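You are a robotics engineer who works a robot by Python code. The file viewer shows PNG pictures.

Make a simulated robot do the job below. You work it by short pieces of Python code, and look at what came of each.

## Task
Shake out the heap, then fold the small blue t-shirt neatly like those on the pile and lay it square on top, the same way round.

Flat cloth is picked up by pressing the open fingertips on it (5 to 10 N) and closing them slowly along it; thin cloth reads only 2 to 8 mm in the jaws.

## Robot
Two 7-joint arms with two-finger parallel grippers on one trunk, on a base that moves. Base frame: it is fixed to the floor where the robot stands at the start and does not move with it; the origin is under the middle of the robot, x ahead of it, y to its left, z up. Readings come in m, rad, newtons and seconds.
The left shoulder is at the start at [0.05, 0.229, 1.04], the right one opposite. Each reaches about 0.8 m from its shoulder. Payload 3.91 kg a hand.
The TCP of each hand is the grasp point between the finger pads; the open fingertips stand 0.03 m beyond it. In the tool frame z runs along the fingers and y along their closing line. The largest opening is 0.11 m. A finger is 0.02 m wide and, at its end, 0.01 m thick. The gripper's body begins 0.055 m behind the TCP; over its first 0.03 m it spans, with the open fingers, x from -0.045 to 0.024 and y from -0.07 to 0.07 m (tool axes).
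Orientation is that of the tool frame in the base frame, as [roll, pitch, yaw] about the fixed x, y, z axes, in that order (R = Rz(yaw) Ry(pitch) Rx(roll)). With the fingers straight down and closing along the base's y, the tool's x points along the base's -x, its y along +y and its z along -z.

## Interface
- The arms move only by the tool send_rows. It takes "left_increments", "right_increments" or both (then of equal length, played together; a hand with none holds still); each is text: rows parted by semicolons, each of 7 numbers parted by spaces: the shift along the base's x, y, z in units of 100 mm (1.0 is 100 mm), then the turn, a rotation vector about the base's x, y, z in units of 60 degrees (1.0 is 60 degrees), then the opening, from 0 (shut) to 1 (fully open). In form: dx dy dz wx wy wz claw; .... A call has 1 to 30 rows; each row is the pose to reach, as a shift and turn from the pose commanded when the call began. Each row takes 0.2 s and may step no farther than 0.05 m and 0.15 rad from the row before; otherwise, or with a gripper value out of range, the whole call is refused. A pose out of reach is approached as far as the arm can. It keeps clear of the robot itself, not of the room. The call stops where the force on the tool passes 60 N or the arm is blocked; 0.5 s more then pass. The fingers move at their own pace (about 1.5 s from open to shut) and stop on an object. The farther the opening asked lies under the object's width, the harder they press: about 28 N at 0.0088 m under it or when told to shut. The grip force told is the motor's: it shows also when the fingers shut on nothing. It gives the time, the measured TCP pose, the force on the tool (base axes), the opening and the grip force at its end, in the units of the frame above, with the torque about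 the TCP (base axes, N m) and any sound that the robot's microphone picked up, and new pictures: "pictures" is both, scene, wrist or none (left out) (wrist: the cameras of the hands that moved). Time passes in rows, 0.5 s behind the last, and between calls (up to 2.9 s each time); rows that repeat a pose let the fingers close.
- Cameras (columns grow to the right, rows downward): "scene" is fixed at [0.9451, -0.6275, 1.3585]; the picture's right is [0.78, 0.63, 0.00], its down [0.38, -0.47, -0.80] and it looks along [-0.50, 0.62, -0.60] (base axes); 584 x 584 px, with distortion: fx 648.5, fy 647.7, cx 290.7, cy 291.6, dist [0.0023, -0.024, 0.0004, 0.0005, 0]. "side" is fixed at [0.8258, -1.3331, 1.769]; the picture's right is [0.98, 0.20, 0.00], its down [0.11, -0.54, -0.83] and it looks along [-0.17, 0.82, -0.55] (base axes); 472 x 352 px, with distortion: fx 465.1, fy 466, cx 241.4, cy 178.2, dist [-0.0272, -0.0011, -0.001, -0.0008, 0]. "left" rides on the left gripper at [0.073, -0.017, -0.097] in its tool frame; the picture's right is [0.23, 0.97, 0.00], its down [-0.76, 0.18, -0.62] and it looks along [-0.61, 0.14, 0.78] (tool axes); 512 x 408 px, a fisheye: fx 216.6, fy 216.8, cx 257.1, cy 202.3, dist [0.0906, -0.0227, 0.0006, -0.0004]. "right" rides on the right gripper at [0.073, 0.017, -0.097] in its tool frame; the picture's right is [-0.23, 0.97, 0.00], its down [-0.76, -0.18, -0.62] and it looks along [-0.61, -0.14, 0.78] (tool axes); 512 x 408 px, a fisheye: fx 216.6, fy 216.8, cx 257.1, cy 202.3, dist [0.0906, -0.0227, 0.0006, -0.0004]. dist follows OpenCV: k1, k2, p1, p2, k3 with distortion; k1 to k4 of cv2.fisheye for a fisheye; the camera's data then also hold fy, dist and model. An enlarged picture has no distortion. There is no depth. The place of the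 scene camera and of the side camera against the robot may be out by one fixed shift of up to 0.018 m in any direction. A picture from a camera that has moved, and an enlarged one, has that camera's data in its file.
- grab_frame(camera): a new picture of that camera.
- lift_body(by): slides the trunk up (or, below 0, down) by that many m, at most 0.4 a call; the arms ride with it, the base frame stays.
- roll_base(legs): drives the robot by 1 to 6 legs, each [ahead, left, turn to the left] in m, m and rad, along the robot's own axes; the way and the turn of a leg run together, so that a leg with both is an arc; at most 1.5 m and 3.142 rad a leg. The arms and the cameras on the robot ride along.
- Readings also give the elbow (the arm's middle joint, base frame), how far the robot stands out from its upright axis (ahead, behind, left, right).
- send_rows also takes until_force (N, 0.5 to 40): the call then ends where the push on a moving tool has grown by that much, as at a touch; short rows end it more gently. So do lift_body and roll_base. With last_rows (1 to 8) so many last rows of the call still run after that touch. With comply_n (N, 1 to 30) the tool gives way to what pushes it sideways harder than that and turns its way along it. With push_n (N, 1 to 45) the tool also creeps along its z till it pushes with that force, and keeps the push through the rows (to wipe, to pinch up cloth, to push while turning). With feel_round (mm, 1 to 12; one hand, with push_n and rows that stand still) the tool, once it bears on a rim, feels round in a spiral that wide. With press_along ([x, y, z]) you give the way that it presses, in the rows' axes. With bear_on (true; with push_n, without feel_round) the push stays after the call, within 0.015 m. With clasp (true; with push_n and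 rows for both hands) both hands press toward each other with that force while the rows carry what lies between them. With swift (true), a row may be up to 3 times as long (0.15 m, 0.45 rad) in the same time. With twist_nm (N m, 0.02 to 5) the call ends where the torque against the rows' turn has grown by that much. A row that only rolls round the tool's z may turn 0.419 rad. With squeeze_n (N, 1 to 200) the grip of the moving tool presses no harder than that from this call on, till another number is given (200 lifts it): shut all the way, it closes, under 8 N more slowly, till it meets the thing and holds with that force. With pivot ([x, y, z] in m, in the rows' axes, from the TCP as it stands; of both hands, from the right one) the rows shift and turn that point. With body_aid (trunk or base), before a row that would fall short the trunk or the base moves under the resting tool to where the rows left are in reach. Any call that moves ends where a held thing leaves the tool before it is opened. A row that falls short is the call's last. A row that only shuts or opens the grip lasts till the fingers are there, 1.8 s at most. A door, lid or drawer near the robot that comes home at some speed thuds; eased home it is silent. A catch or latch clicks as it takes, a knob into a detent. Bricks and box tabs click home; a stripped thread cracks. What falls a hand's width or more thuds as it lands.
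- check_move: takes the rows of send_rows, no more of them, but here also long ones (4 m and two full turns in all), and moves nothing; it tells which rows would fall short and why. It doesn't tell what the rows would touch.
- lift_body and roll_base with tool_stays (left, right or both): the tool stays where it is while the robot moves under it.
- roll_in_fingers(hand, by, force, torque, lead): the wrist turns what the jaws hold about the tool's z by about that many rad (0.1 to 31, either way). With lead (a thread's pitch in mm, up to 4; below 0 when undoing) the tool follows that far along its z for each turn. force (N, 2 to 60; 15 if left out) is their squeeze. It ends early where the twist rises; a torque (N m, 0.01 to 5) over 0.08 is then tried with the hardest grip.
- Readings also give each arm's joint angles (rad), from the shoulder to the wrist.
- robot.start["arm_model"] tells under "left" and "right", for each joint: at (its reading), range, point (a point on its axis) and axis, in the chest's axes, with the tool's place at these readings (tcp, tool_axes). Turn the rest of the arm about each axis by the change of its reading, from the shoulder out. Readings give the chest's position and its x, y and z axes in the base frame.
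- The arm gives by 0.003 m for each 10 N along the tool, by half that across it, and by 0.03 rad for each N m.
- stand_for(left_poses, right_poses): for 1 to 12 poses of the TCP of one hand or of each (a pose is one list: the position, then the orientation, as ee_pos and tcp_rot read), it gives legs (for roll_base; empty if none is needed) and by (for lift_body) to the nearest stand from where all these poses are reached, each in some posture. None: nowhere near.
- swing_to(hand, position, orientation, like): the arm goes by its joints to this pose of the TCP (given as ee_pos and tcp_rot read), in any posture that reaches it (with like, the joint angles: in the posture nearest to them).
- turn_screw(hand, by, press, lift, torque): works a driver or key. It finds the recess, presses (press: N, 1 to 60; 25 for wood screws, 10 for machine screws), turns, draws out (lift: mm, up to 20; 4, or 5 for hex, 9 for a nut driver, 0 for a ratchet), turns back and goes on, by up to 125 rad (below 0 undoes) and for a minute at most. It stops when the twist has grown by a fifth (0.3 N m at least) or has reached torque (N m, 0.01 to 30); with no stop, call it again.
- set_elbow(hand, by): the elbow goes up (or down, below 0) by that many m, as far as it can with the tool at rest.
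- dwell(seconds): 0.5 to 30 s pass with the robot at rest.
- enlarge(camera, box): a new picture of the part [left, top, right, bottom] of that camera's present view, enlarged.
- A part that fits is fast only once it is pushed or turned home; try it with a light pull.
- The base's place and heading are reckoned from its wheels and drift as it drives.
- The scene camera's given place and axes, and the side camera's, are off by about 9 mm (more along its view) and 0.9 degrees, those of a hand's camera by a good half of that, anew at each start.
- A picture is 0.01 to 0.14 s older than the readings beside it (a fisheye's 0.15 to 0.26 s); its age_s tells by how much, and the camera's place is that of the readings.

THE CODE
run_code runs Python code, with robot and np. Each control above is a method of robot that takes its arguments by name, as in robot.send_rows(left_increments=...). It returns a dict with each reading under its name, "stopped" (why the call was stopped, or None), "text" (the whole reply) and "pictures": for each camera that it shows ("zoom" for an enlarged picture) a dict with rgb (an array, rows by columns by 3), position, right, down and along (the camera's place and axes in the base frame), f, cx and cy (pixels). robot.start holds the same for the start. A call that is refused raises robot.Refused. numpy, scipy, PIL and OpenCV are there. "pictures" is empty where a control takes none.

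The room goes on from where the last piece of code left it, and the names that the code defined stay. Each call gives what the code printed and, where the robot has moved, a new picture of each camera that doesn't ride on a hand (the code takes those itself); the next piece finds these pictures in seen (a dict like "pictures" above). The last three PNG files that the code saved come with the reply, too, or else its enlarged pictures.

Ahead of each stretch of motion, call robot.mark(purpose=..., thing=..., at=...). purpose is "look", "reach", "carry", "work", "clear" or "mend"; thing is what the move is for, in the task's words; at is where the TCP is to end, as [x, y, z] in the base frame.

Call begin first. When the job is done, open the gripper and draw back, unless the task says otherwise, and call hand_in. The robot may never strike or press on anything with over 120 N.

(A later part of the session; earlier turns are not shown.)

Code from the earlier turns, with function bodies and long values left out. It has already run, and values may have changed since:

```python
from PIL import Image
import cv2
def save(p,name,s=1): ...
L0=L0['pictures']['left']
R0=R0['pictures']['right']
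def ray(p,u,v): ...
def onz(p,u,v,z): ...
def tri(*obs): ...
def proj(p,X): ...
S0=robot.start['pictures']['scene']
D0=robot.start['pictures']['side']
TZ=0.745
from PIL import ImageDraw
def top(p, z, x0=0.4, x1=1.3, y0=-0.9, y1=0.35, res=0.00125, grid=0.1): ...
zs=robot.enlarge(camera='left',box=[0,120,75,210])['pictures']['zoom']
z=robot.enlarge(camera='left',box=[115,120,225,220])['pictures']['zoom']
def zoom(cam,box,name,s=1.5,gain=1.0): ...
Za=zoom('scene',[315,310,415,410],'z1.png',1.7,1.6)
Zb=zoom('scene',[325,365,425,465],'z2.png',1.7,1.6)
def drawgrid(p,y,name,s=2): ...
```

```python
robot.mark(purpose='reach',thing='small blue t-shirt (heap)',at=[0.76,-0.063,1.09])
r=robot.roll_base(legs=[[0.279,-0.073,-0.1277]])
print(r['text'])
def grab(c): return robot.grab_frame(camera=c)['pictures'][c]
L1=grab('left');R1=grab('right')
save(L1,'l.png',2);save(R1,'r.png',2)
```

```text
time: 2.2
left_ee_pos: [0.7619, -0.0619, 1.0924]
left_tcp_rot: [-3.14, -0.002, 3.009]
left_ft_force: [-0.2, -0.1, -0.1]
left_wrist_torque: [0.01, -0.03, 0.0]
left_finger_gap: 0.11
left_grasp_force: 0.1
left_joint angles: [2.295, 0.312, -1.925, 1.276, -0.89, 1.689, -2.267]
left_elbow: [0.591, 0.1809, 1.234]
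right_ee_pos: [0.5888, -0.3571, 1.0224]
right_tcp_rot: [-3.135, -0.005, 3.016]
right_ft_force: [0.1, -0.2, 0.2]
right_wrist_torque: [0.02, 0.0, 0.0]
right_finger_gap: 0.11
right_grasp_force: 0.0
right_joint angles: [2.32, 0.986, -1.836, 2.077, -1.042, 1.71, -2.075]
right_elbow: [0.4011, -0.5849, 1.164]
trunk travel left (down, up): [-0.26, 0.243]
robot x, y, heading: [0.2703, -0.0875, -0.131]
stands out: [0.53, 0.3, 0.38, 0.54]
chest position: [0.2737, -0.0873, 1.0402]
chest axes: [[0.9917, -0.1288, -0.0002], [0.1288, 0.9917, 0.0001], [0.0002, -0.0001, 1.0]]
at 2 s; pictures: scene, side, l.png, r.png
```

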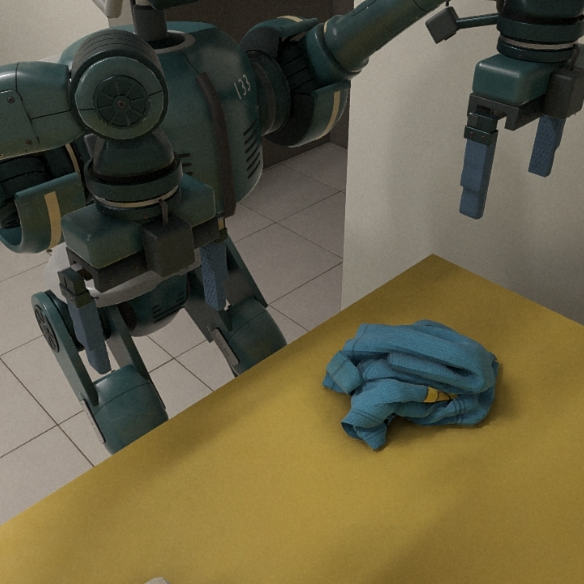

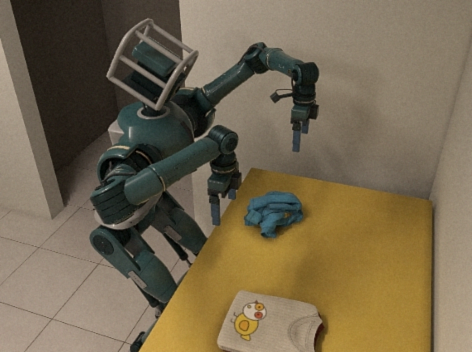

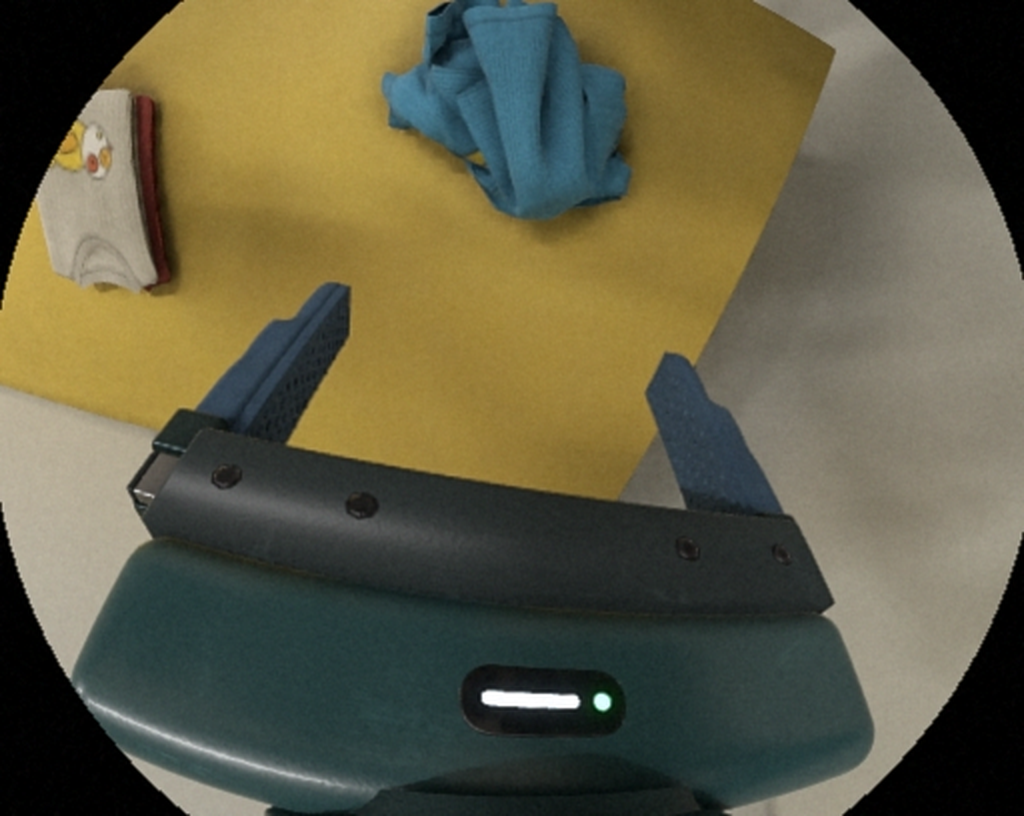

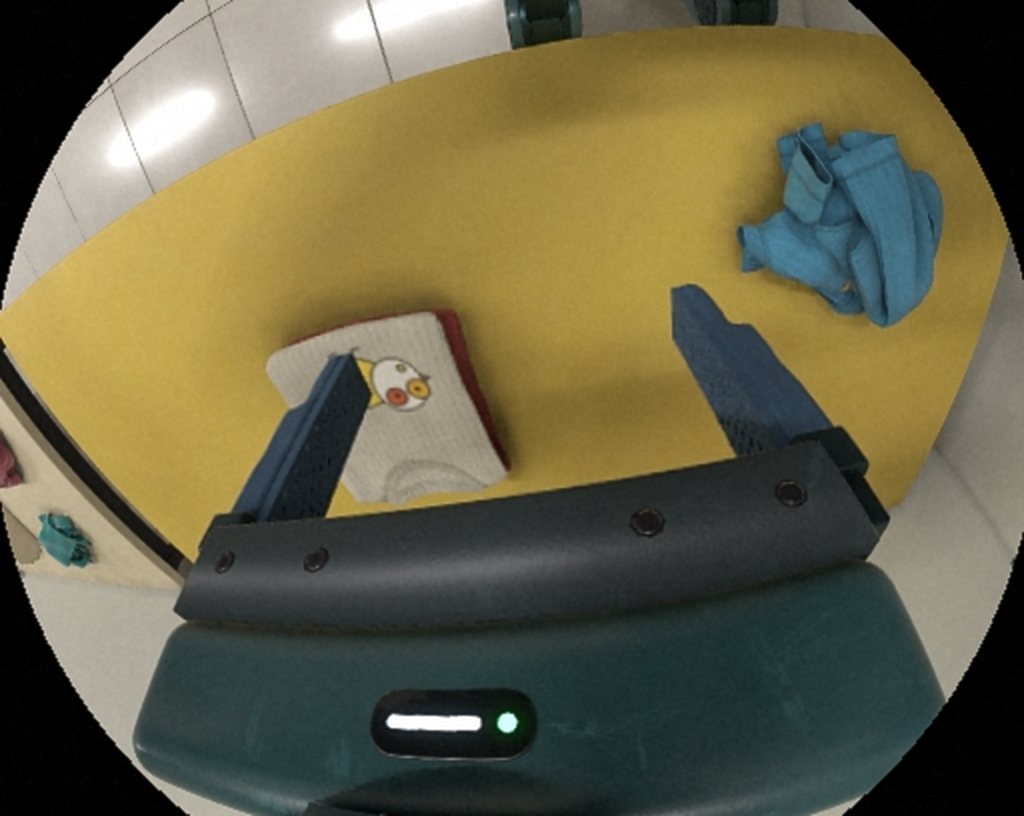

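```python
ZRp=zoom('right',[125,140,270,260],'z1.png',2)
ZLh=zoom('left',[185,0,325,120],'z2.png',2,1.3)
ZRh=zoom('right',[360,55,480,170],'z3.png',2,1.2)
```

```text
at 2 s; pictures: z1.png, z2.png, z3.png
```

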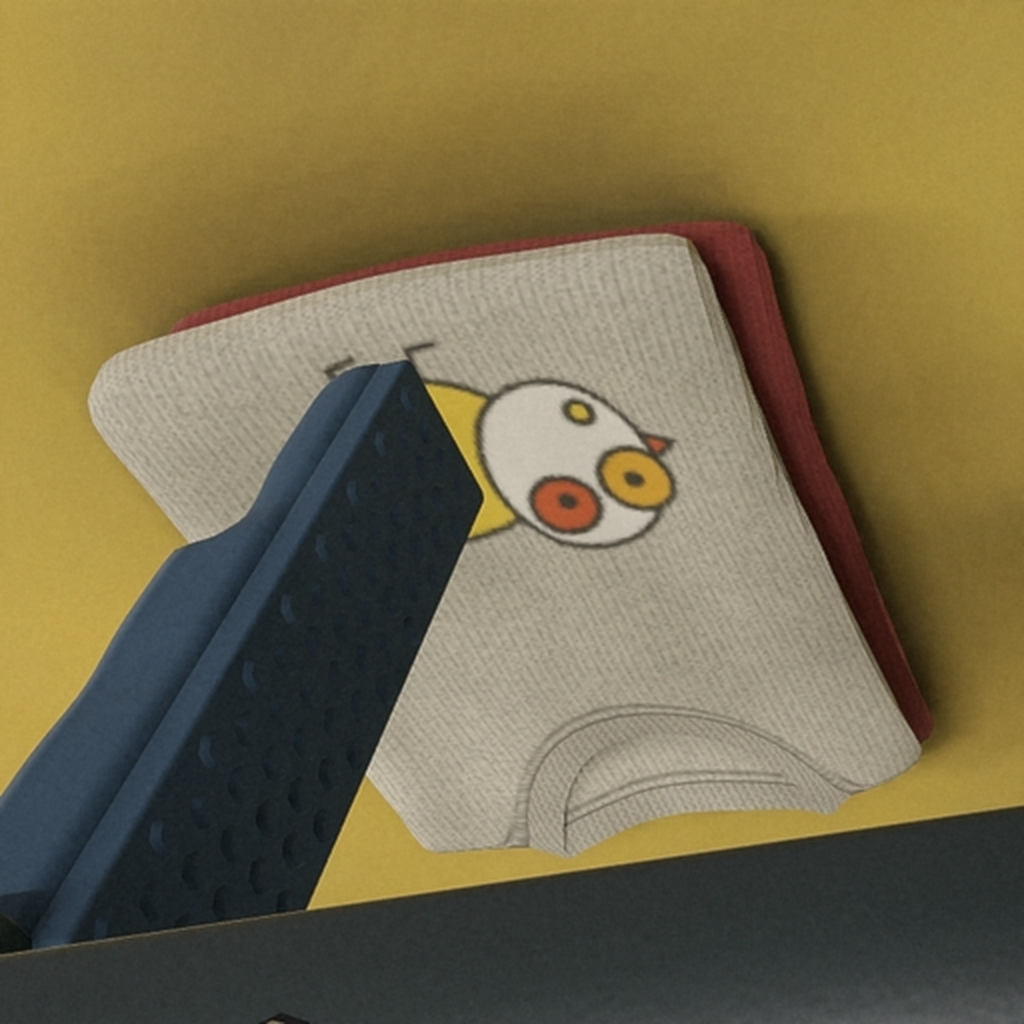

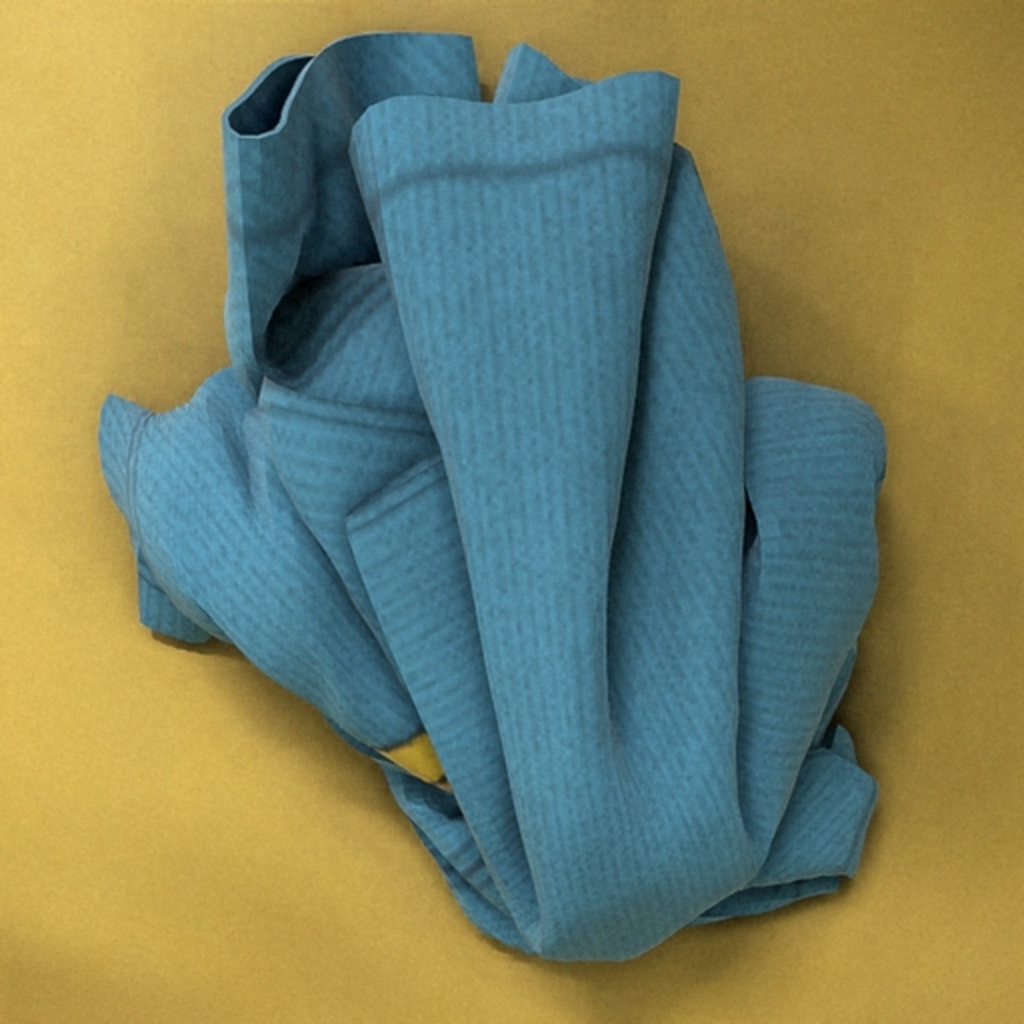

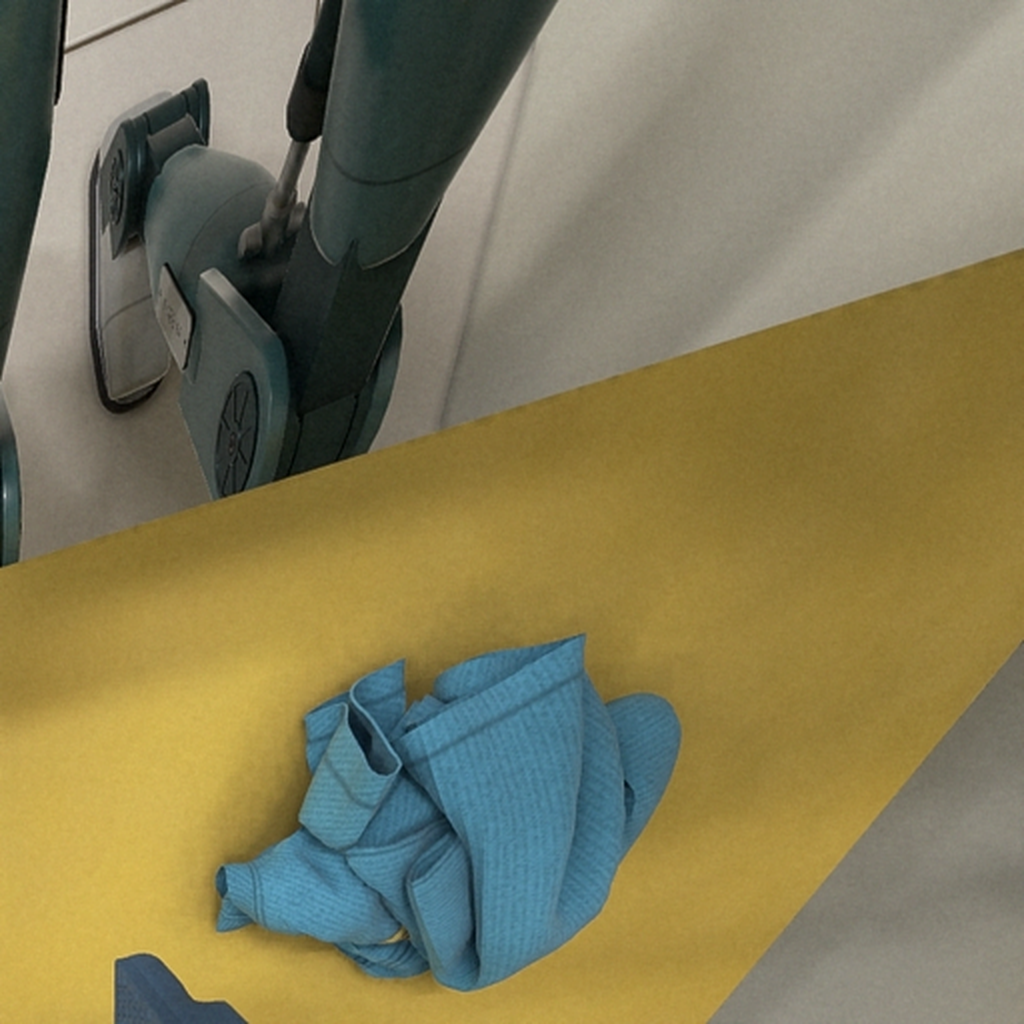

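```python
Z1=zoom('side',[210,300,290,352],'z1.png',2.2,1.3)
Z2=zoom('side',[265,290,335,352],'z2.png',2,1.3)
Z3=zoom('left',[40,35,110,155],'z3.png',2.2,1.2)
```

```text
at 2 s; pictures: z1.png, z2.png, z3.png
```

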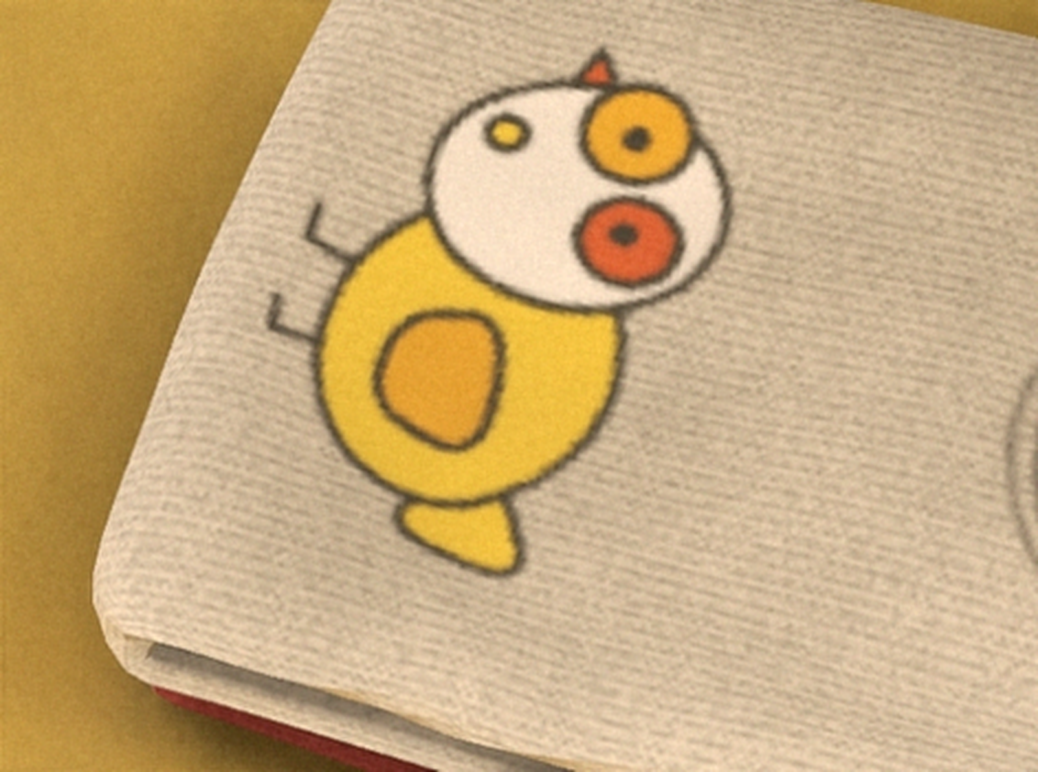

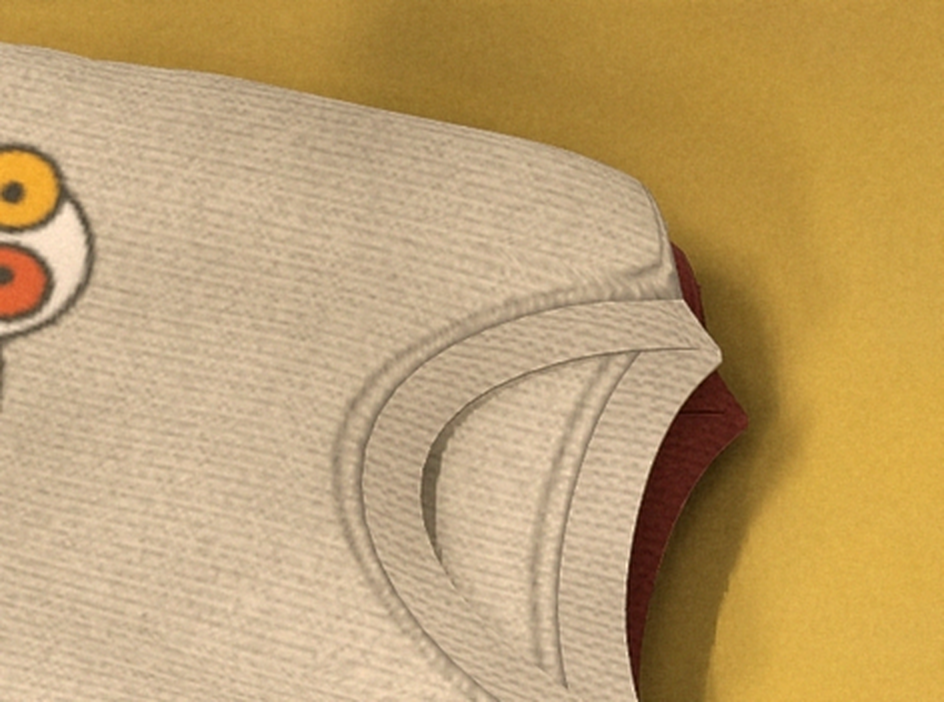

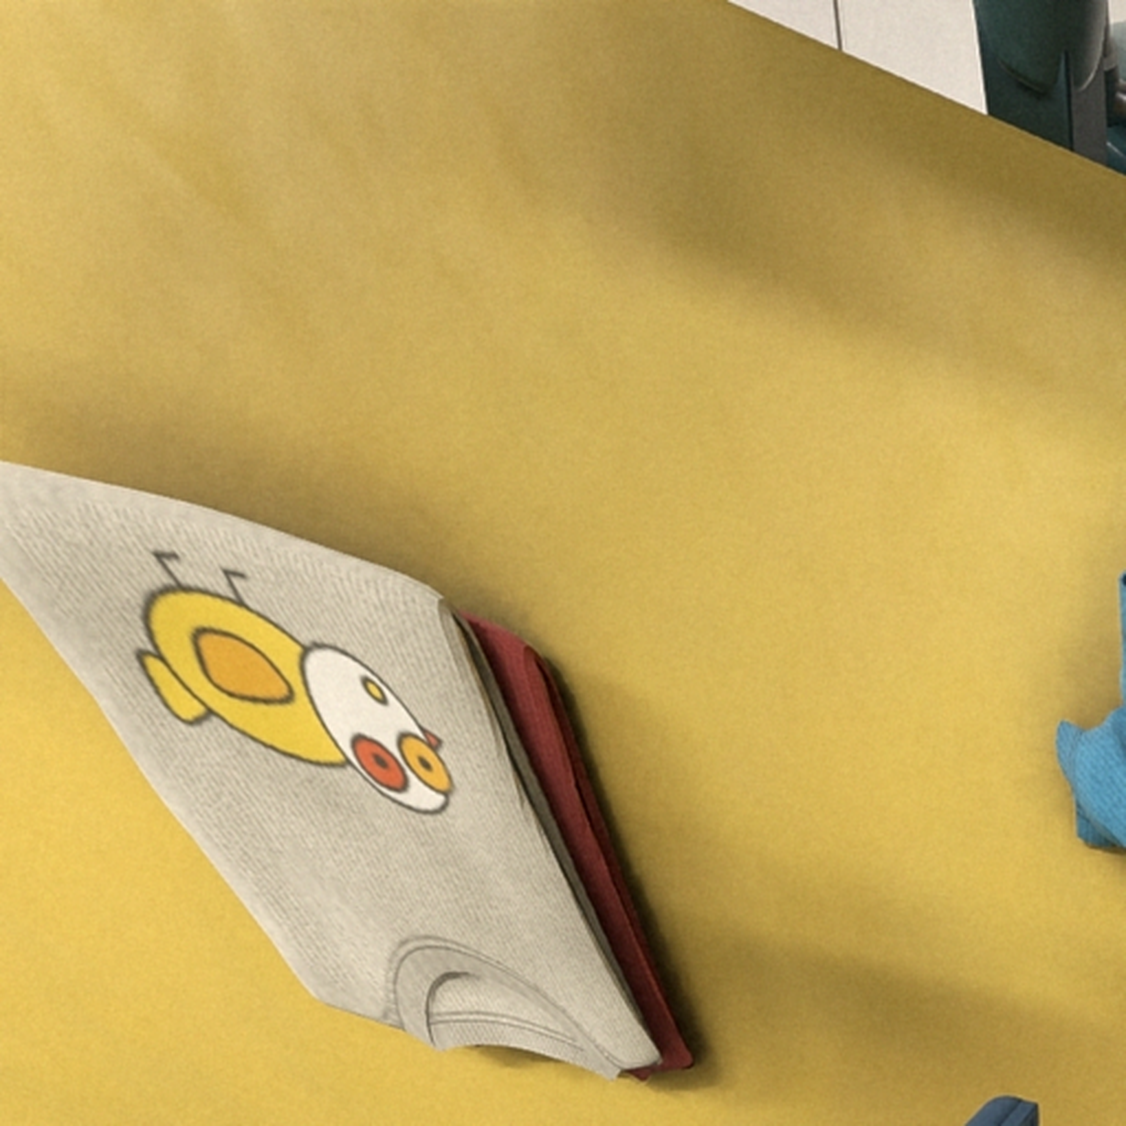

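```python
from scipy.spatial.transform import Rotation as Rot
print('eye o',tri((ZRp,635/2,479/2),(Z3,427/2.2,763/2.2)),tri((ZRp,635/2,479/2),(Z3,427/2.2,763/2.2),(Z1,636/2.2,138/2.2)))
print('eye r',tri((ZRp,567/2,501/2),(Z3,379/2.2,762/2.2)))
print('neckL',tri((ZRp,828/2,814/2),(Z3,613/2.2,1078/2.2)))
print('neckR',tri((ZRp,572/2,857/2),(Z3,443/2.2,1051/2.2)))
print('hem',tri((ZLh,679/2,78/2),(ZRh,584/2,633/2)),tri((ZLh,679/2,78/2),(ZRh,584/2,633/2),(Za,468/1.7,132/1.7)))
print('sleeve',tri((ZLh,471/2,36/2),(ZRh,403/2,659/2)))
print('collar',tri((ZLh,108/2,393/2),(ZRh,218/2,867/2)),tri((ZLh,108/2,393/2),(ZRh,218/2,867/2),(Zb,157/1.7,568/1.7)))
print('collar2',tri((ZLh,141/2,622/2),(ZRh,218/2,932/2)),tri((ZLh,141/2,622/2),(ZRh,218/2,932/2),(Zb,485/1.7,833/1.7)))
st=r
def Rm(st,h): return Rot.from_euler('xyz',st[h+'_tcp_rot']).as_matrix()
def tips(st,h):
    R=Rm(st,h);p=np.array(st[h+'_ee_pos']);g=st[h+'_finger_gap']/2
    return np.array([p+R@np.array([0,s*(g+0.005),0.03]) for s in(-1,1)])
def overlay(p,pts,name,s=2,gain=1.3):
    a=np.clip(p['rgb']*gain,0,255).astype(np.uint8)
    im=Image.fromarray(a).resize((int(a.shape[1]*s),int(a.shape[0]*s)),Image.LANCZOS);d=ImageDraw.Draw(im)
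    for i,(u,v) in enumerate((proj(p,pts)+0.5)*s):
        d.ellipse([u-3,v-3,u+3,v+3],outline=(255,0,0));d.text((u+4,v),str(i),fill=(255,0,0))
    im.save(name)
T=np.vstack([tips(st,'left'),tips(st,'right')]);print(T)
S1=grab('scene');D1=grab('side')
overlay(S1,T,'a.png',2,1.6)
ZD=robot.enlarge(camera='side',box=[195,115,330,245])['pictures']['zoom']
overlay(ZD,T,'b.png',2.5,1.6)
```

```text
eye o (array([ 0.7123, -0.5016,  0.7917]), [0.0009, 0.0009]) (array([ 0.708 , -0.4988,  0.7959]), [0.0024, 0.004, 0.0054])
eye r (array([ 0.7139, -0.5262,  0.7905]), [0.0003, 0.0003])
neckL (array([ 0.8784, -0.5107,  0.7854]), [0.0014, 0.0014])
neckR (array([ 0.8706, -0.6159,  0.7834]), [0.0012, 0.0012])
hem (array([ 0.602 , -0.0446,  0.804 ]), [0.0006, 0.0006]) (array([ 0.6019, -0.0444,  0.8001]), [0.0004, 0.0027, 0.0025])
sleeve (array([ 0.5917, -0.092 ,  0.7644]), [0.0005, 0.0005])
collar (array([ 0.6633, -0.184 ,  0.7685]), [0.0003, 0.0003]) (array([ 0.6641, -0.1836,  0.7673]), [0.0012, 0.0001, 0.0013])
collar2 (array([ 0.7118, -0.182 ,  0.7615]), [0.0006, 0.0006]) (array([ 0.7131, -0.1825,  0.7571]), [0.0011, 0.0024, 0.0018])
[[ 0.75390214 -0.12141273  1.06249566]
 [ 0.76976628 -0.00246613  1.06230454]
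 [ 0.58111277 -0.4168038   0.99279658]
 [ 0.59614005 -0.29775106  0.99200548]]
at 2 s; pictures: a.png, b.png
```

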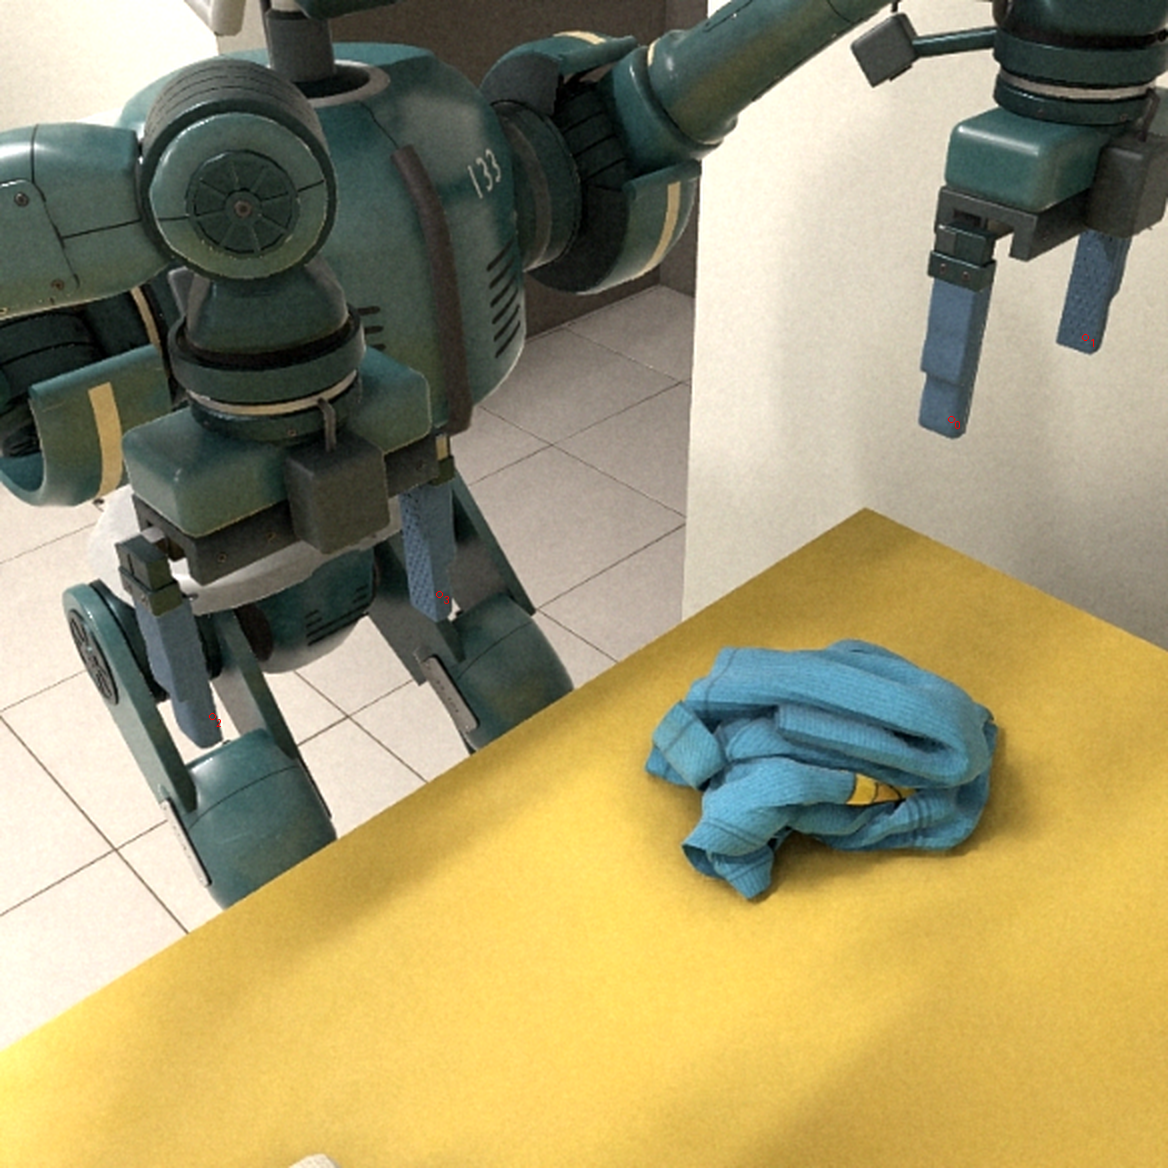

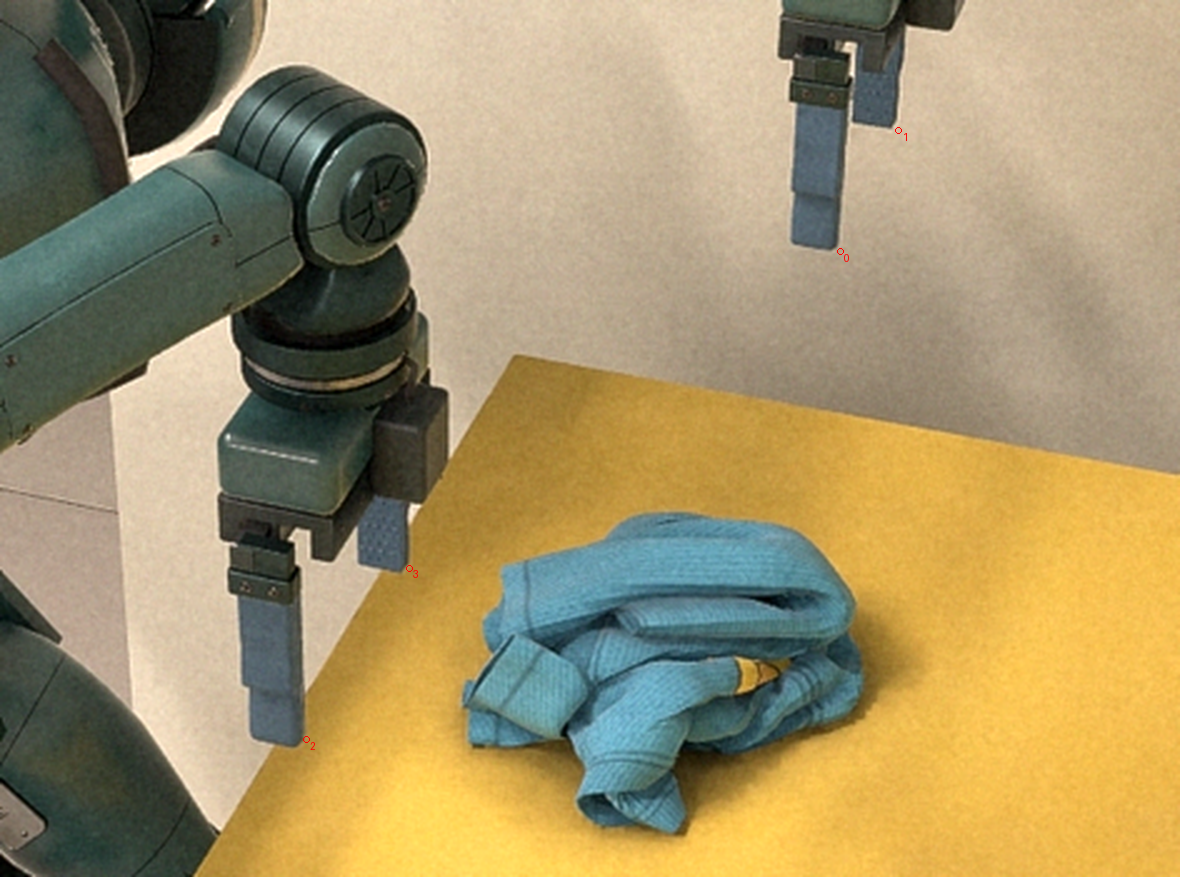

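```python
from scipy.optimize import least_squares
CAL={c:np.zeros(6) for c in ['scene','side','left','right']}
def fix(p,c,cal=None,drift=None):
    k=(CAL if cal is None else cal)[c]
    q=dict(p);M=np.stack([p['right'],p['down'],p['along']],1)
    U,_,Vt=np.linalg.svd(M);M=U@Vt
    pos=np.array(p['position'])+M@k[:3];M=M@Rot.from_rotvec(k[3:]).as_matrix()
    if drift is not None:
        Rz=Rot.from_rotvec([0,0,drift[2]]).as_matrix();pos=Rz@pos+[drift[0],drift[1],0];M=Rz@M
    q['position']=pos;q['right'],q['down'],q['along']=M.T
    return q
def px(u,v,s): return ((u+.5)/s-.5,(v+.5)/s-.5)
ZS0=dict(ZD)
# observations: name, picture, camera, (u,v), old(base at start)
OBS=[]
def ob(n,p,c,u,v,s,old=False): OBS.append((n,p,c,px(u,v,s),old))
ob('eo',ZRp,'right',635,479,2);ob('eo',Z3,'left',427,763,2.2);ob('eo',Z1,'side',636,138,2.2)
ob('er',ZRp,'right',567,501,2);ob('er',Z3,'left',379,762,2.2);ob('er',Z1,'side',624,234,2.2)
ob('ey',ZRp,'right',578,411,2);ob('ey',Z3,'left',374,688,2.2);ob('ey',Z1,'side',507,132,2.2)
ob('nl',ZRp,'right',828,814,2);ob('nl',Z3,'left',613,1078,2.2);ob('nl',Z2,'side',721,356,2)
ob('hem',ZLh,'left',679,78,2);ob('hem',ZRh,'right',584,633,2);ob('hem',Za,'scene',468,132,1.7);ob('hem',ZD,'side',503,567,2.5)
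ob('c1',ZLh,'left',108,393,2);ob('c1',ZRh,'right',218,867,2);ob('c1',Zb,'scene',157,568,1.7);ob('c1',ZD,'side',577,798,2.5)
ob('c2',ZLh,'left',141,622,2);ob('c2',ZRh,'right',218,932,2);ob('c2',Zb,'scene',485,833,1.7);ob('c2',ZD,'side',675,833,2.5)
ob('tc',L1,'left',835,50,2);ob('tc',S1,'scene',867,508,2);ob('tc',ZD,'side',514,354,2.5);ob('tc',L0,'left',628,286,2,True);ob('tc',R0,'right',924,323,2,True)
ob('s1',Za,'scene',72,747,1.7);ob('s1',ZD,'side',470,746,2.5);ob('s1',ZRh,'right',305,716,2)
ob('sm',ZLh,'left',347,516,2);ob('sm',Za,'scene',720,548,1.7);ob('sm',ZRh,'right',406,880,2)
KNOWN={}
for i,(a,b) in enumerate(zip([(943,430),(1080,346),(207,738),(440,613)],[(815,243),(875,122),(278,740),(384,566)])):
    KNOWN['t%d'%i]=T[i];ob('t%d'%i,S1,'scene',*a,2);ob('t%d'%i,ZD,'side',*b,2.5)
def BA(zknown={}):
    names=sorted({o[0] for o in OBS});cs=list(CAL)
    X0=np.array([KNOWN[n] if n in KNOWN else tri(*[(o[1],*o[3]) for o in OBS if o[0]==n])[0] for n in names])
    def res(x,verbose=False):
        cal={c:x[6*i:6*i+6] for i,c in enumerate(cs)};dr=x[24:27];X=x[27:].reshape(-1,3);out=[]
        for n,p,c,uv,old in OBS:
            q=fix(p,c,cal,dr if old else None);o,d=ray(q,*uv);w=X[names.index(n)]-o
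            e=w-d*(w@d);out+=list(e/(0.003 if old else 0.0015))
            if verbose: print(n,c,round(np.linalg.norm(e)*1000,1),end='; ')
        for c in cs:
            k=cal[c];out+=list(k[:3]/(0.012 if c in('scene','side') else 0.004))+list(k[3:]/(0.012 if c in('scene','side') else 0.007))
        out+=list(dr/[0.008,0.008,0.01])
        for n in KNOWN: out+=list((X[names.index(n)]-KNOWN[n])/0.003)
        for n in zknown: out.append((X[names.index(n)][2]-zknown[n])/0.001)
        return np.array(out)
    s=least_squares(res,np.r_[np.zeros(27),X0.ravel()],loss='soft_l1');res(s.x,True);print()
    for i,c in enumerate(cs): CAL[c]=s.x[6*i:6*i+6].copy();print(c,CAL[c].round(4))
    print('drift',s.x[24:27].round(4))
    P=dict(zip(names,s.x[27:].reshape(-1,3)))
    for n in P: print(n,P[n].round(4))
    return P
PT=BA()
```

```text
eo right 0.3; eo left 0.1; eo side 0.3; er right 0.5; er left 0.7; er side 0.2; ey right 0.1; ey left 0.2; ey side 0.1; nl right 0.5; nl left 1.1; nl side 1.0; hem left 0.6; hem right 0.7; hem scene 1.0; hem side 0.2; c1 left 0.3; c1 right 2.9; c1 scene 0.8; c1 side 1.2; c2 left 0.4; c2 right 0.9; c2 scene 0.4; c2 side 0.5; tc left 1.1; tc scene 1.3; tc side 0.9; tc left 3.3; tc right 5.7; s1 scene 0.4; s1 side 0.5; s1 right 0.7; sm left 0.6; sm scene 0.8; sm right 0.2; t0 scene 0.4; t0 side 0.2; t1 scene 0.7; t1 side 0.7; t2 scene 0.5; t2 side 0.4; t3 scene 1.0; t3 side 0.7; 
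scene [ 0.0061 -0.0047 -0.0012  0.0033 -0.0069  0.0071]
side [ 0.0037 -0.0064  0.0058 -0.0068  0.0052  0.0033]
left [-0.0001  0.0024 -0.0036 -0.0007  0.0009 -0.001 ]
right [ 0.0001  0.0009 -0.0005 -0.0028  0.002   0.0026]
drift [0.0032 0.0036 0.0018]
c1 [ 0.6635 -0.1833  0.7763]
c2 [ 0.712  -0.1827  0.7641]
eo [ 0.7118 -0.4999  0.7968]
er [ 0.7134 -0.524   0.7959]
ey [ 0.6851 -0.5036  0.7968]
hem [ 0.602  -0.0457  0.8072]
nl [ 0.8787 -0.5099  0.7895]
s1 [ 0.6021 -0.1348  0.7612]
sm [ 0.6823 -0.1145  0.8287]
t0 [ 0.7534 -0.1217  1.0627]
t1 [ 0.7697 -0.0029  1.0622]
t2 [ 0.5807 -0.4177  0.9916]
t3 [ 0.5967 -0.2969  0.99  ]
tc [0.5572 0.2386 0.7513]
at 2 s; pictures: none, as the robot has not moved
```

```python
from scipy.interpolate import PchipInterpolator
from scipy.spatial.transform import Slerp
TZ=0.750
TH=-0.127;WO=np.array([0.272,-0.0875,0]);RW=Rot.from_rotvec([0,0,TH]).as_matrix()
def B(a,b=None,z=None):
    p=np.array(a if b is None else [a,b,z],float); return p@RW.T+WO
def W(p): return (np.asarray(p,float)-WO)@RW
R0_=np.diag([-1.,1,-1])
def ori(yaw=0,tilt=0,tdir=0):
    # yaw about the vertical, then the fingers lean by tilt toward direction tdir (deg, table frame)
    t=np.radians(tdir);ax=np.array([np.sin(t),-np.cos(t),0])
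    return RW@Rot.from_rotvec(ax*np.radians(tilt)).as_matrix()@Rot.from_rotvec([0,0,np.radians(yaw)]).as_matrix()@R0_
OPEN={'left':1.0,'right':1.0}
def pose(h): return np.array(st[h+'_ee_pos']),Rm(st,h)
def plan(wps,step=0.04,rstep=0.12,ns=None):
    # wps: {hand:[(pos_base,R,open),...]} of equal length -> {hand:[(pos,R,open)] rows}
    full={h:[(*pose(h),OPEN[h])]+[tuple(x) for x in w] for h,w in wps.items()}
    for h,w in full.items():
        for i in range(1,len(w)): w[i]=tuple(w[i-1][j] if w[i][j] is None else w[i][j] for j in range(3))
    K=len(next(iter(full.values())))-1
    auto=ns is None
    if auto: ns=[max(1,*[int(np.ceil(max(np.linalg.norm(w[i+1][0]-w[i][0])/step,Rot.from_matrix(w[i+1][1]@w[i][1].T).magnitude()/rstep)-1e-6)) for w in full.values()]) for i in range(K)]
    for it in range(40):
        t=np.r_[0,np.cumsum(ns)];ts=np.arange(0,t[-1]+1);out={};bad=set()
        for h,w in full.items():
            P=PchipInterpolator(t,np.array([x[0] for x in w]))(ts)
            Rr=Slerp(t,Rot.from_matrix([x[1] for x in w]))(ts).as_matrix();O=np.interp(ts,t,[x[2] for x in w])
            out[h]=list(zip(P,Rr,O))[1:]
            for i,dd in enumerate(np.linalg.norm(np.diff(P,axis=0),axis=1)):
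                if dd>min(0.049,step*1.35): bad.add(int(np.searchsorted(t,i+0.5)-1))
        if not bad or not auto: return out
        for b_ in bad: ns[b_]+=1
    return out
def text(h,rows,base=None):
    p0,r0=pose(h) if base is None else base
    return '; '.join(' '.join('%.4f'%x for x in [*((p-p0)*10),*(Rot.from_matrix(R@r0.T).as_rotvec()/(np.pi/3)),np.clip(o,0,1)]) for p,R,o in rows)
def brief(r):
    s='t=%.1f stopped=%s'%(r['time'],r['stopped'])
    for h in('left','right'):
        s+='\n %s W%s gap %.4f grip %.1f F%s elbowW%s q%s'%(h,W(r[h+'_ee_pos']).round(4),r[h+'_finger_gap'],r[h+'_grasp_force'],r[h+'_ft_force'],W(r[h+'_elbow']).round(2),np.round(r[h+'_joint angles'],2))
    s+='\n chest %s'%W(r['chest position']).round(3)
    ex=[l for l in r['text'].split('\n') if not any(l.startswith(k) for k in['time','left_','right_','trunk tr','robot x','stands out','chest'])]
    print(s,*ex,sep='\n')
def send(rows,quiet=False,**kw):
    global st
    n=len(next(iter(rows.values())))
    for i in range(0,n,30):
        r=robot.send_rows(**{h+'_increments':text(h,w[i:i+30]) for h,w in rows.items()},**kw)
        st=r
        for h,w in rows.items(): OPEN[h]=float(w[i:i+30][-1][2])
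        if r['stopped']: break
    if not quiet: brief(r)
    return r
def go(left=None,right=None,step=0.04,rstep=0.12,ns=None,**kw):
    return send(plan({h:w for h,w in(('left',left),('right',right)) if w is not None},step,rstep,ns),**kw)
def chk(left=None,right=None):
    w={h:w for h,w in(('left',left),('right',right)) if w is not None}
    for h in w:
        pr=(*pose(h),OPEN[h]);o=[]
        for x in w[h]:
            pr=tuple(pr[j] if x[j] is None else x[j] for j in range(3));o.append(pr)
        w[h]=o
    print(robot.check_move(**{h+'_increments':text(h,x) for h,x in w.items()})['text'])
def cam(c): return fix(grab(c),c)
def zoom(c,box,name=None,s=1.5,gain=1.0):
    z=fix(robot.enlarge(camera=c,box=[int(b) for b in box])['pictures']['zoom'],c)
    if name: save(np.clip(z['rgb'].astype(float)*gain,0,255).astype(np.uint8),name,s)
    return z
def topW(p,z=None,a0=0.2,a1=0.95,b0=-0.6,b1=0.4,res=0.001,grid=0.05,gain=1.3):
    z=TZ+0.004 if z is None else z
    xs=np.arange(a1,a0,-res);ys=np.arange(b1,b0,-res)
    X,Y=np.meshgrid(xs,ys,indexing='ij')
    uv=proj(p,B(np.stack([X,Y,np.full_like(X,z)],-1).reshape(-1,3))).reshape(len(xs),len(ys),2).astype(np.float32)
    im=cv2.remap(np.clip(p['rgb']*gain,0,255).astype(np.uint8),uv[...,0],uv[...,1],cv2.INTER_CUBIC)
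    im=Image.fromarray(im);d=ImageDraw.Draw(im,'RGBA')
    if grid:
        for x in np.arange(np.ceil(a0/grid-1e-6)*grid,a1,grid):
            r_=(a1-x)/res;d.line([(0,r_),(im.width,r_)],fill=(255,255,255,60));d.text((2,r_),f'{x:.2f}',fill=(255,255,255,255))
        for y in np.arange(np.ceil(b0/grid-1e-6)*grid,b1,grid):
            c=(b1-y)/res;d.line([(c,0),(c,im.height)],fill=(255,255,255,60));d.text((c+2,2),f'{y:.2f}',fill=(255,255,255,255))
    return np.array(im)
save(topW(fix(ZRp,'right'),0.793,0.38,0.72,-0.58,-0.22,0.0004),'a.png')
save(topW(fix(ZLh,'left'),0.775,0.28,0.58,-0.1,0.24,0.0004),'b.png')
save(topW(fix(D1,'side')),'c.png')
g=np.array([0.686,-0.172,0.785]);print(W(g))
chk(left=[(g+[0,0,0.08],ori(),.65),(g,None,None),(B(0.45,0,1.0),ori(0,15),0),(B(0.52,0.02,1.33),ori(0,70),0),(B(0.52,0.02,1.42),ori(0,70),0)])
```

```text
[ 0.42136846 -0.03138269  0.785     ]
every row is in reach
at 2 s; pictures: scene, side, a.png, b.png, c.png
```

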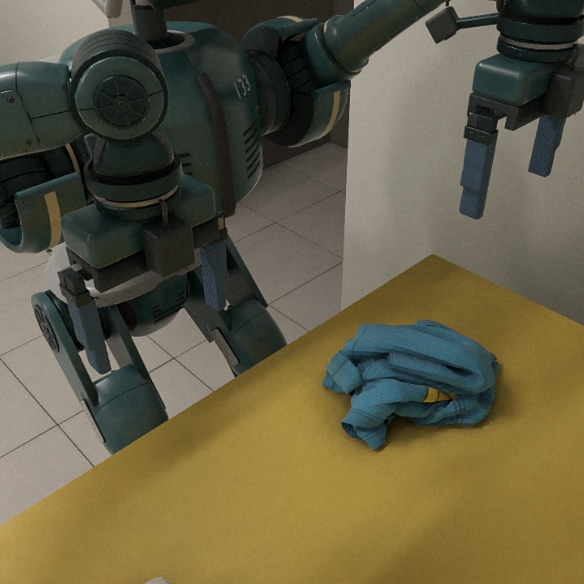

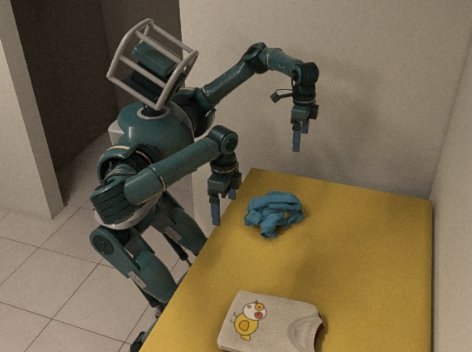

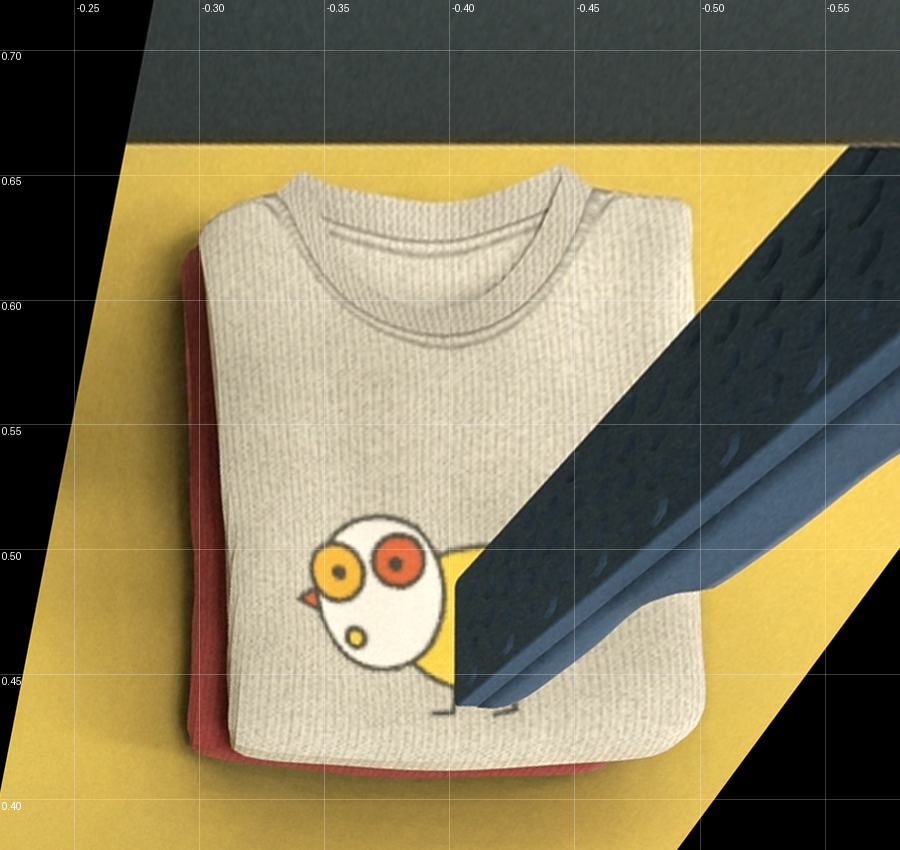

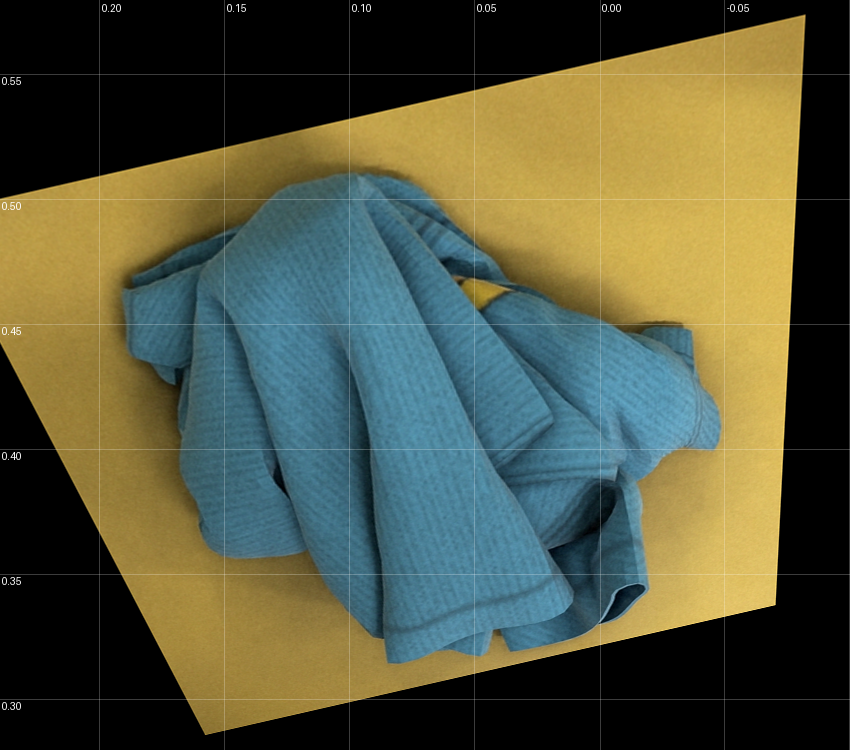

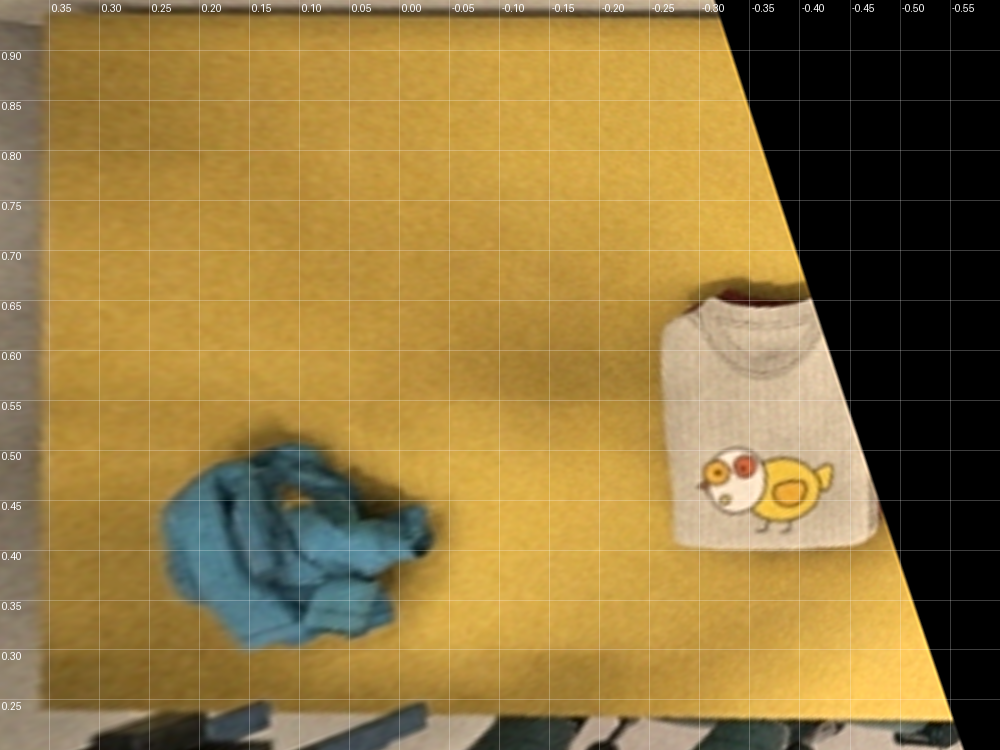

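```python
g=B(0.422,-0.027,0.78)
robot.mark(purpose='reach',thing='collar of the small blue t-shirt',at=g.tolist())
go(left=[(g+[0,0,0.12],ori(),.62),(g+[0,0,0.045],None,None)])
zoom('left',[150,60,370,260],'a.png',1.8,1.3)
zoom('scene',[290,290,490,490],'b.png',1.5,1.5)
```

```text
t=4.3 stopped=None
 left W[ 0.4222 -0.0278  0.8249] gap 0.0683 grip 0.0 F[-0.3, 0.5, 0.4] elbowW[0.34 0.23 1.15] q[ 1.98  0.05 -2.13  1.61 -1.13  1.06 -1.81]
 right W[ 0.3486 -0.2274  1.0225] gap 0.1100 grip 0.1 F[0.0, -0.2, 0.3] elbowW[ 0.19 -0.48  1.16] q[ 2.32  0.99 -1.84  2.08 -1.04  1.71 -2.08]
 chest [0.002 0.    1.04 ]
left joints allow a turn about the tool's z of: [1.222, -5.236]
at 5 s; pictures: scene, side, a.png, b.png
```

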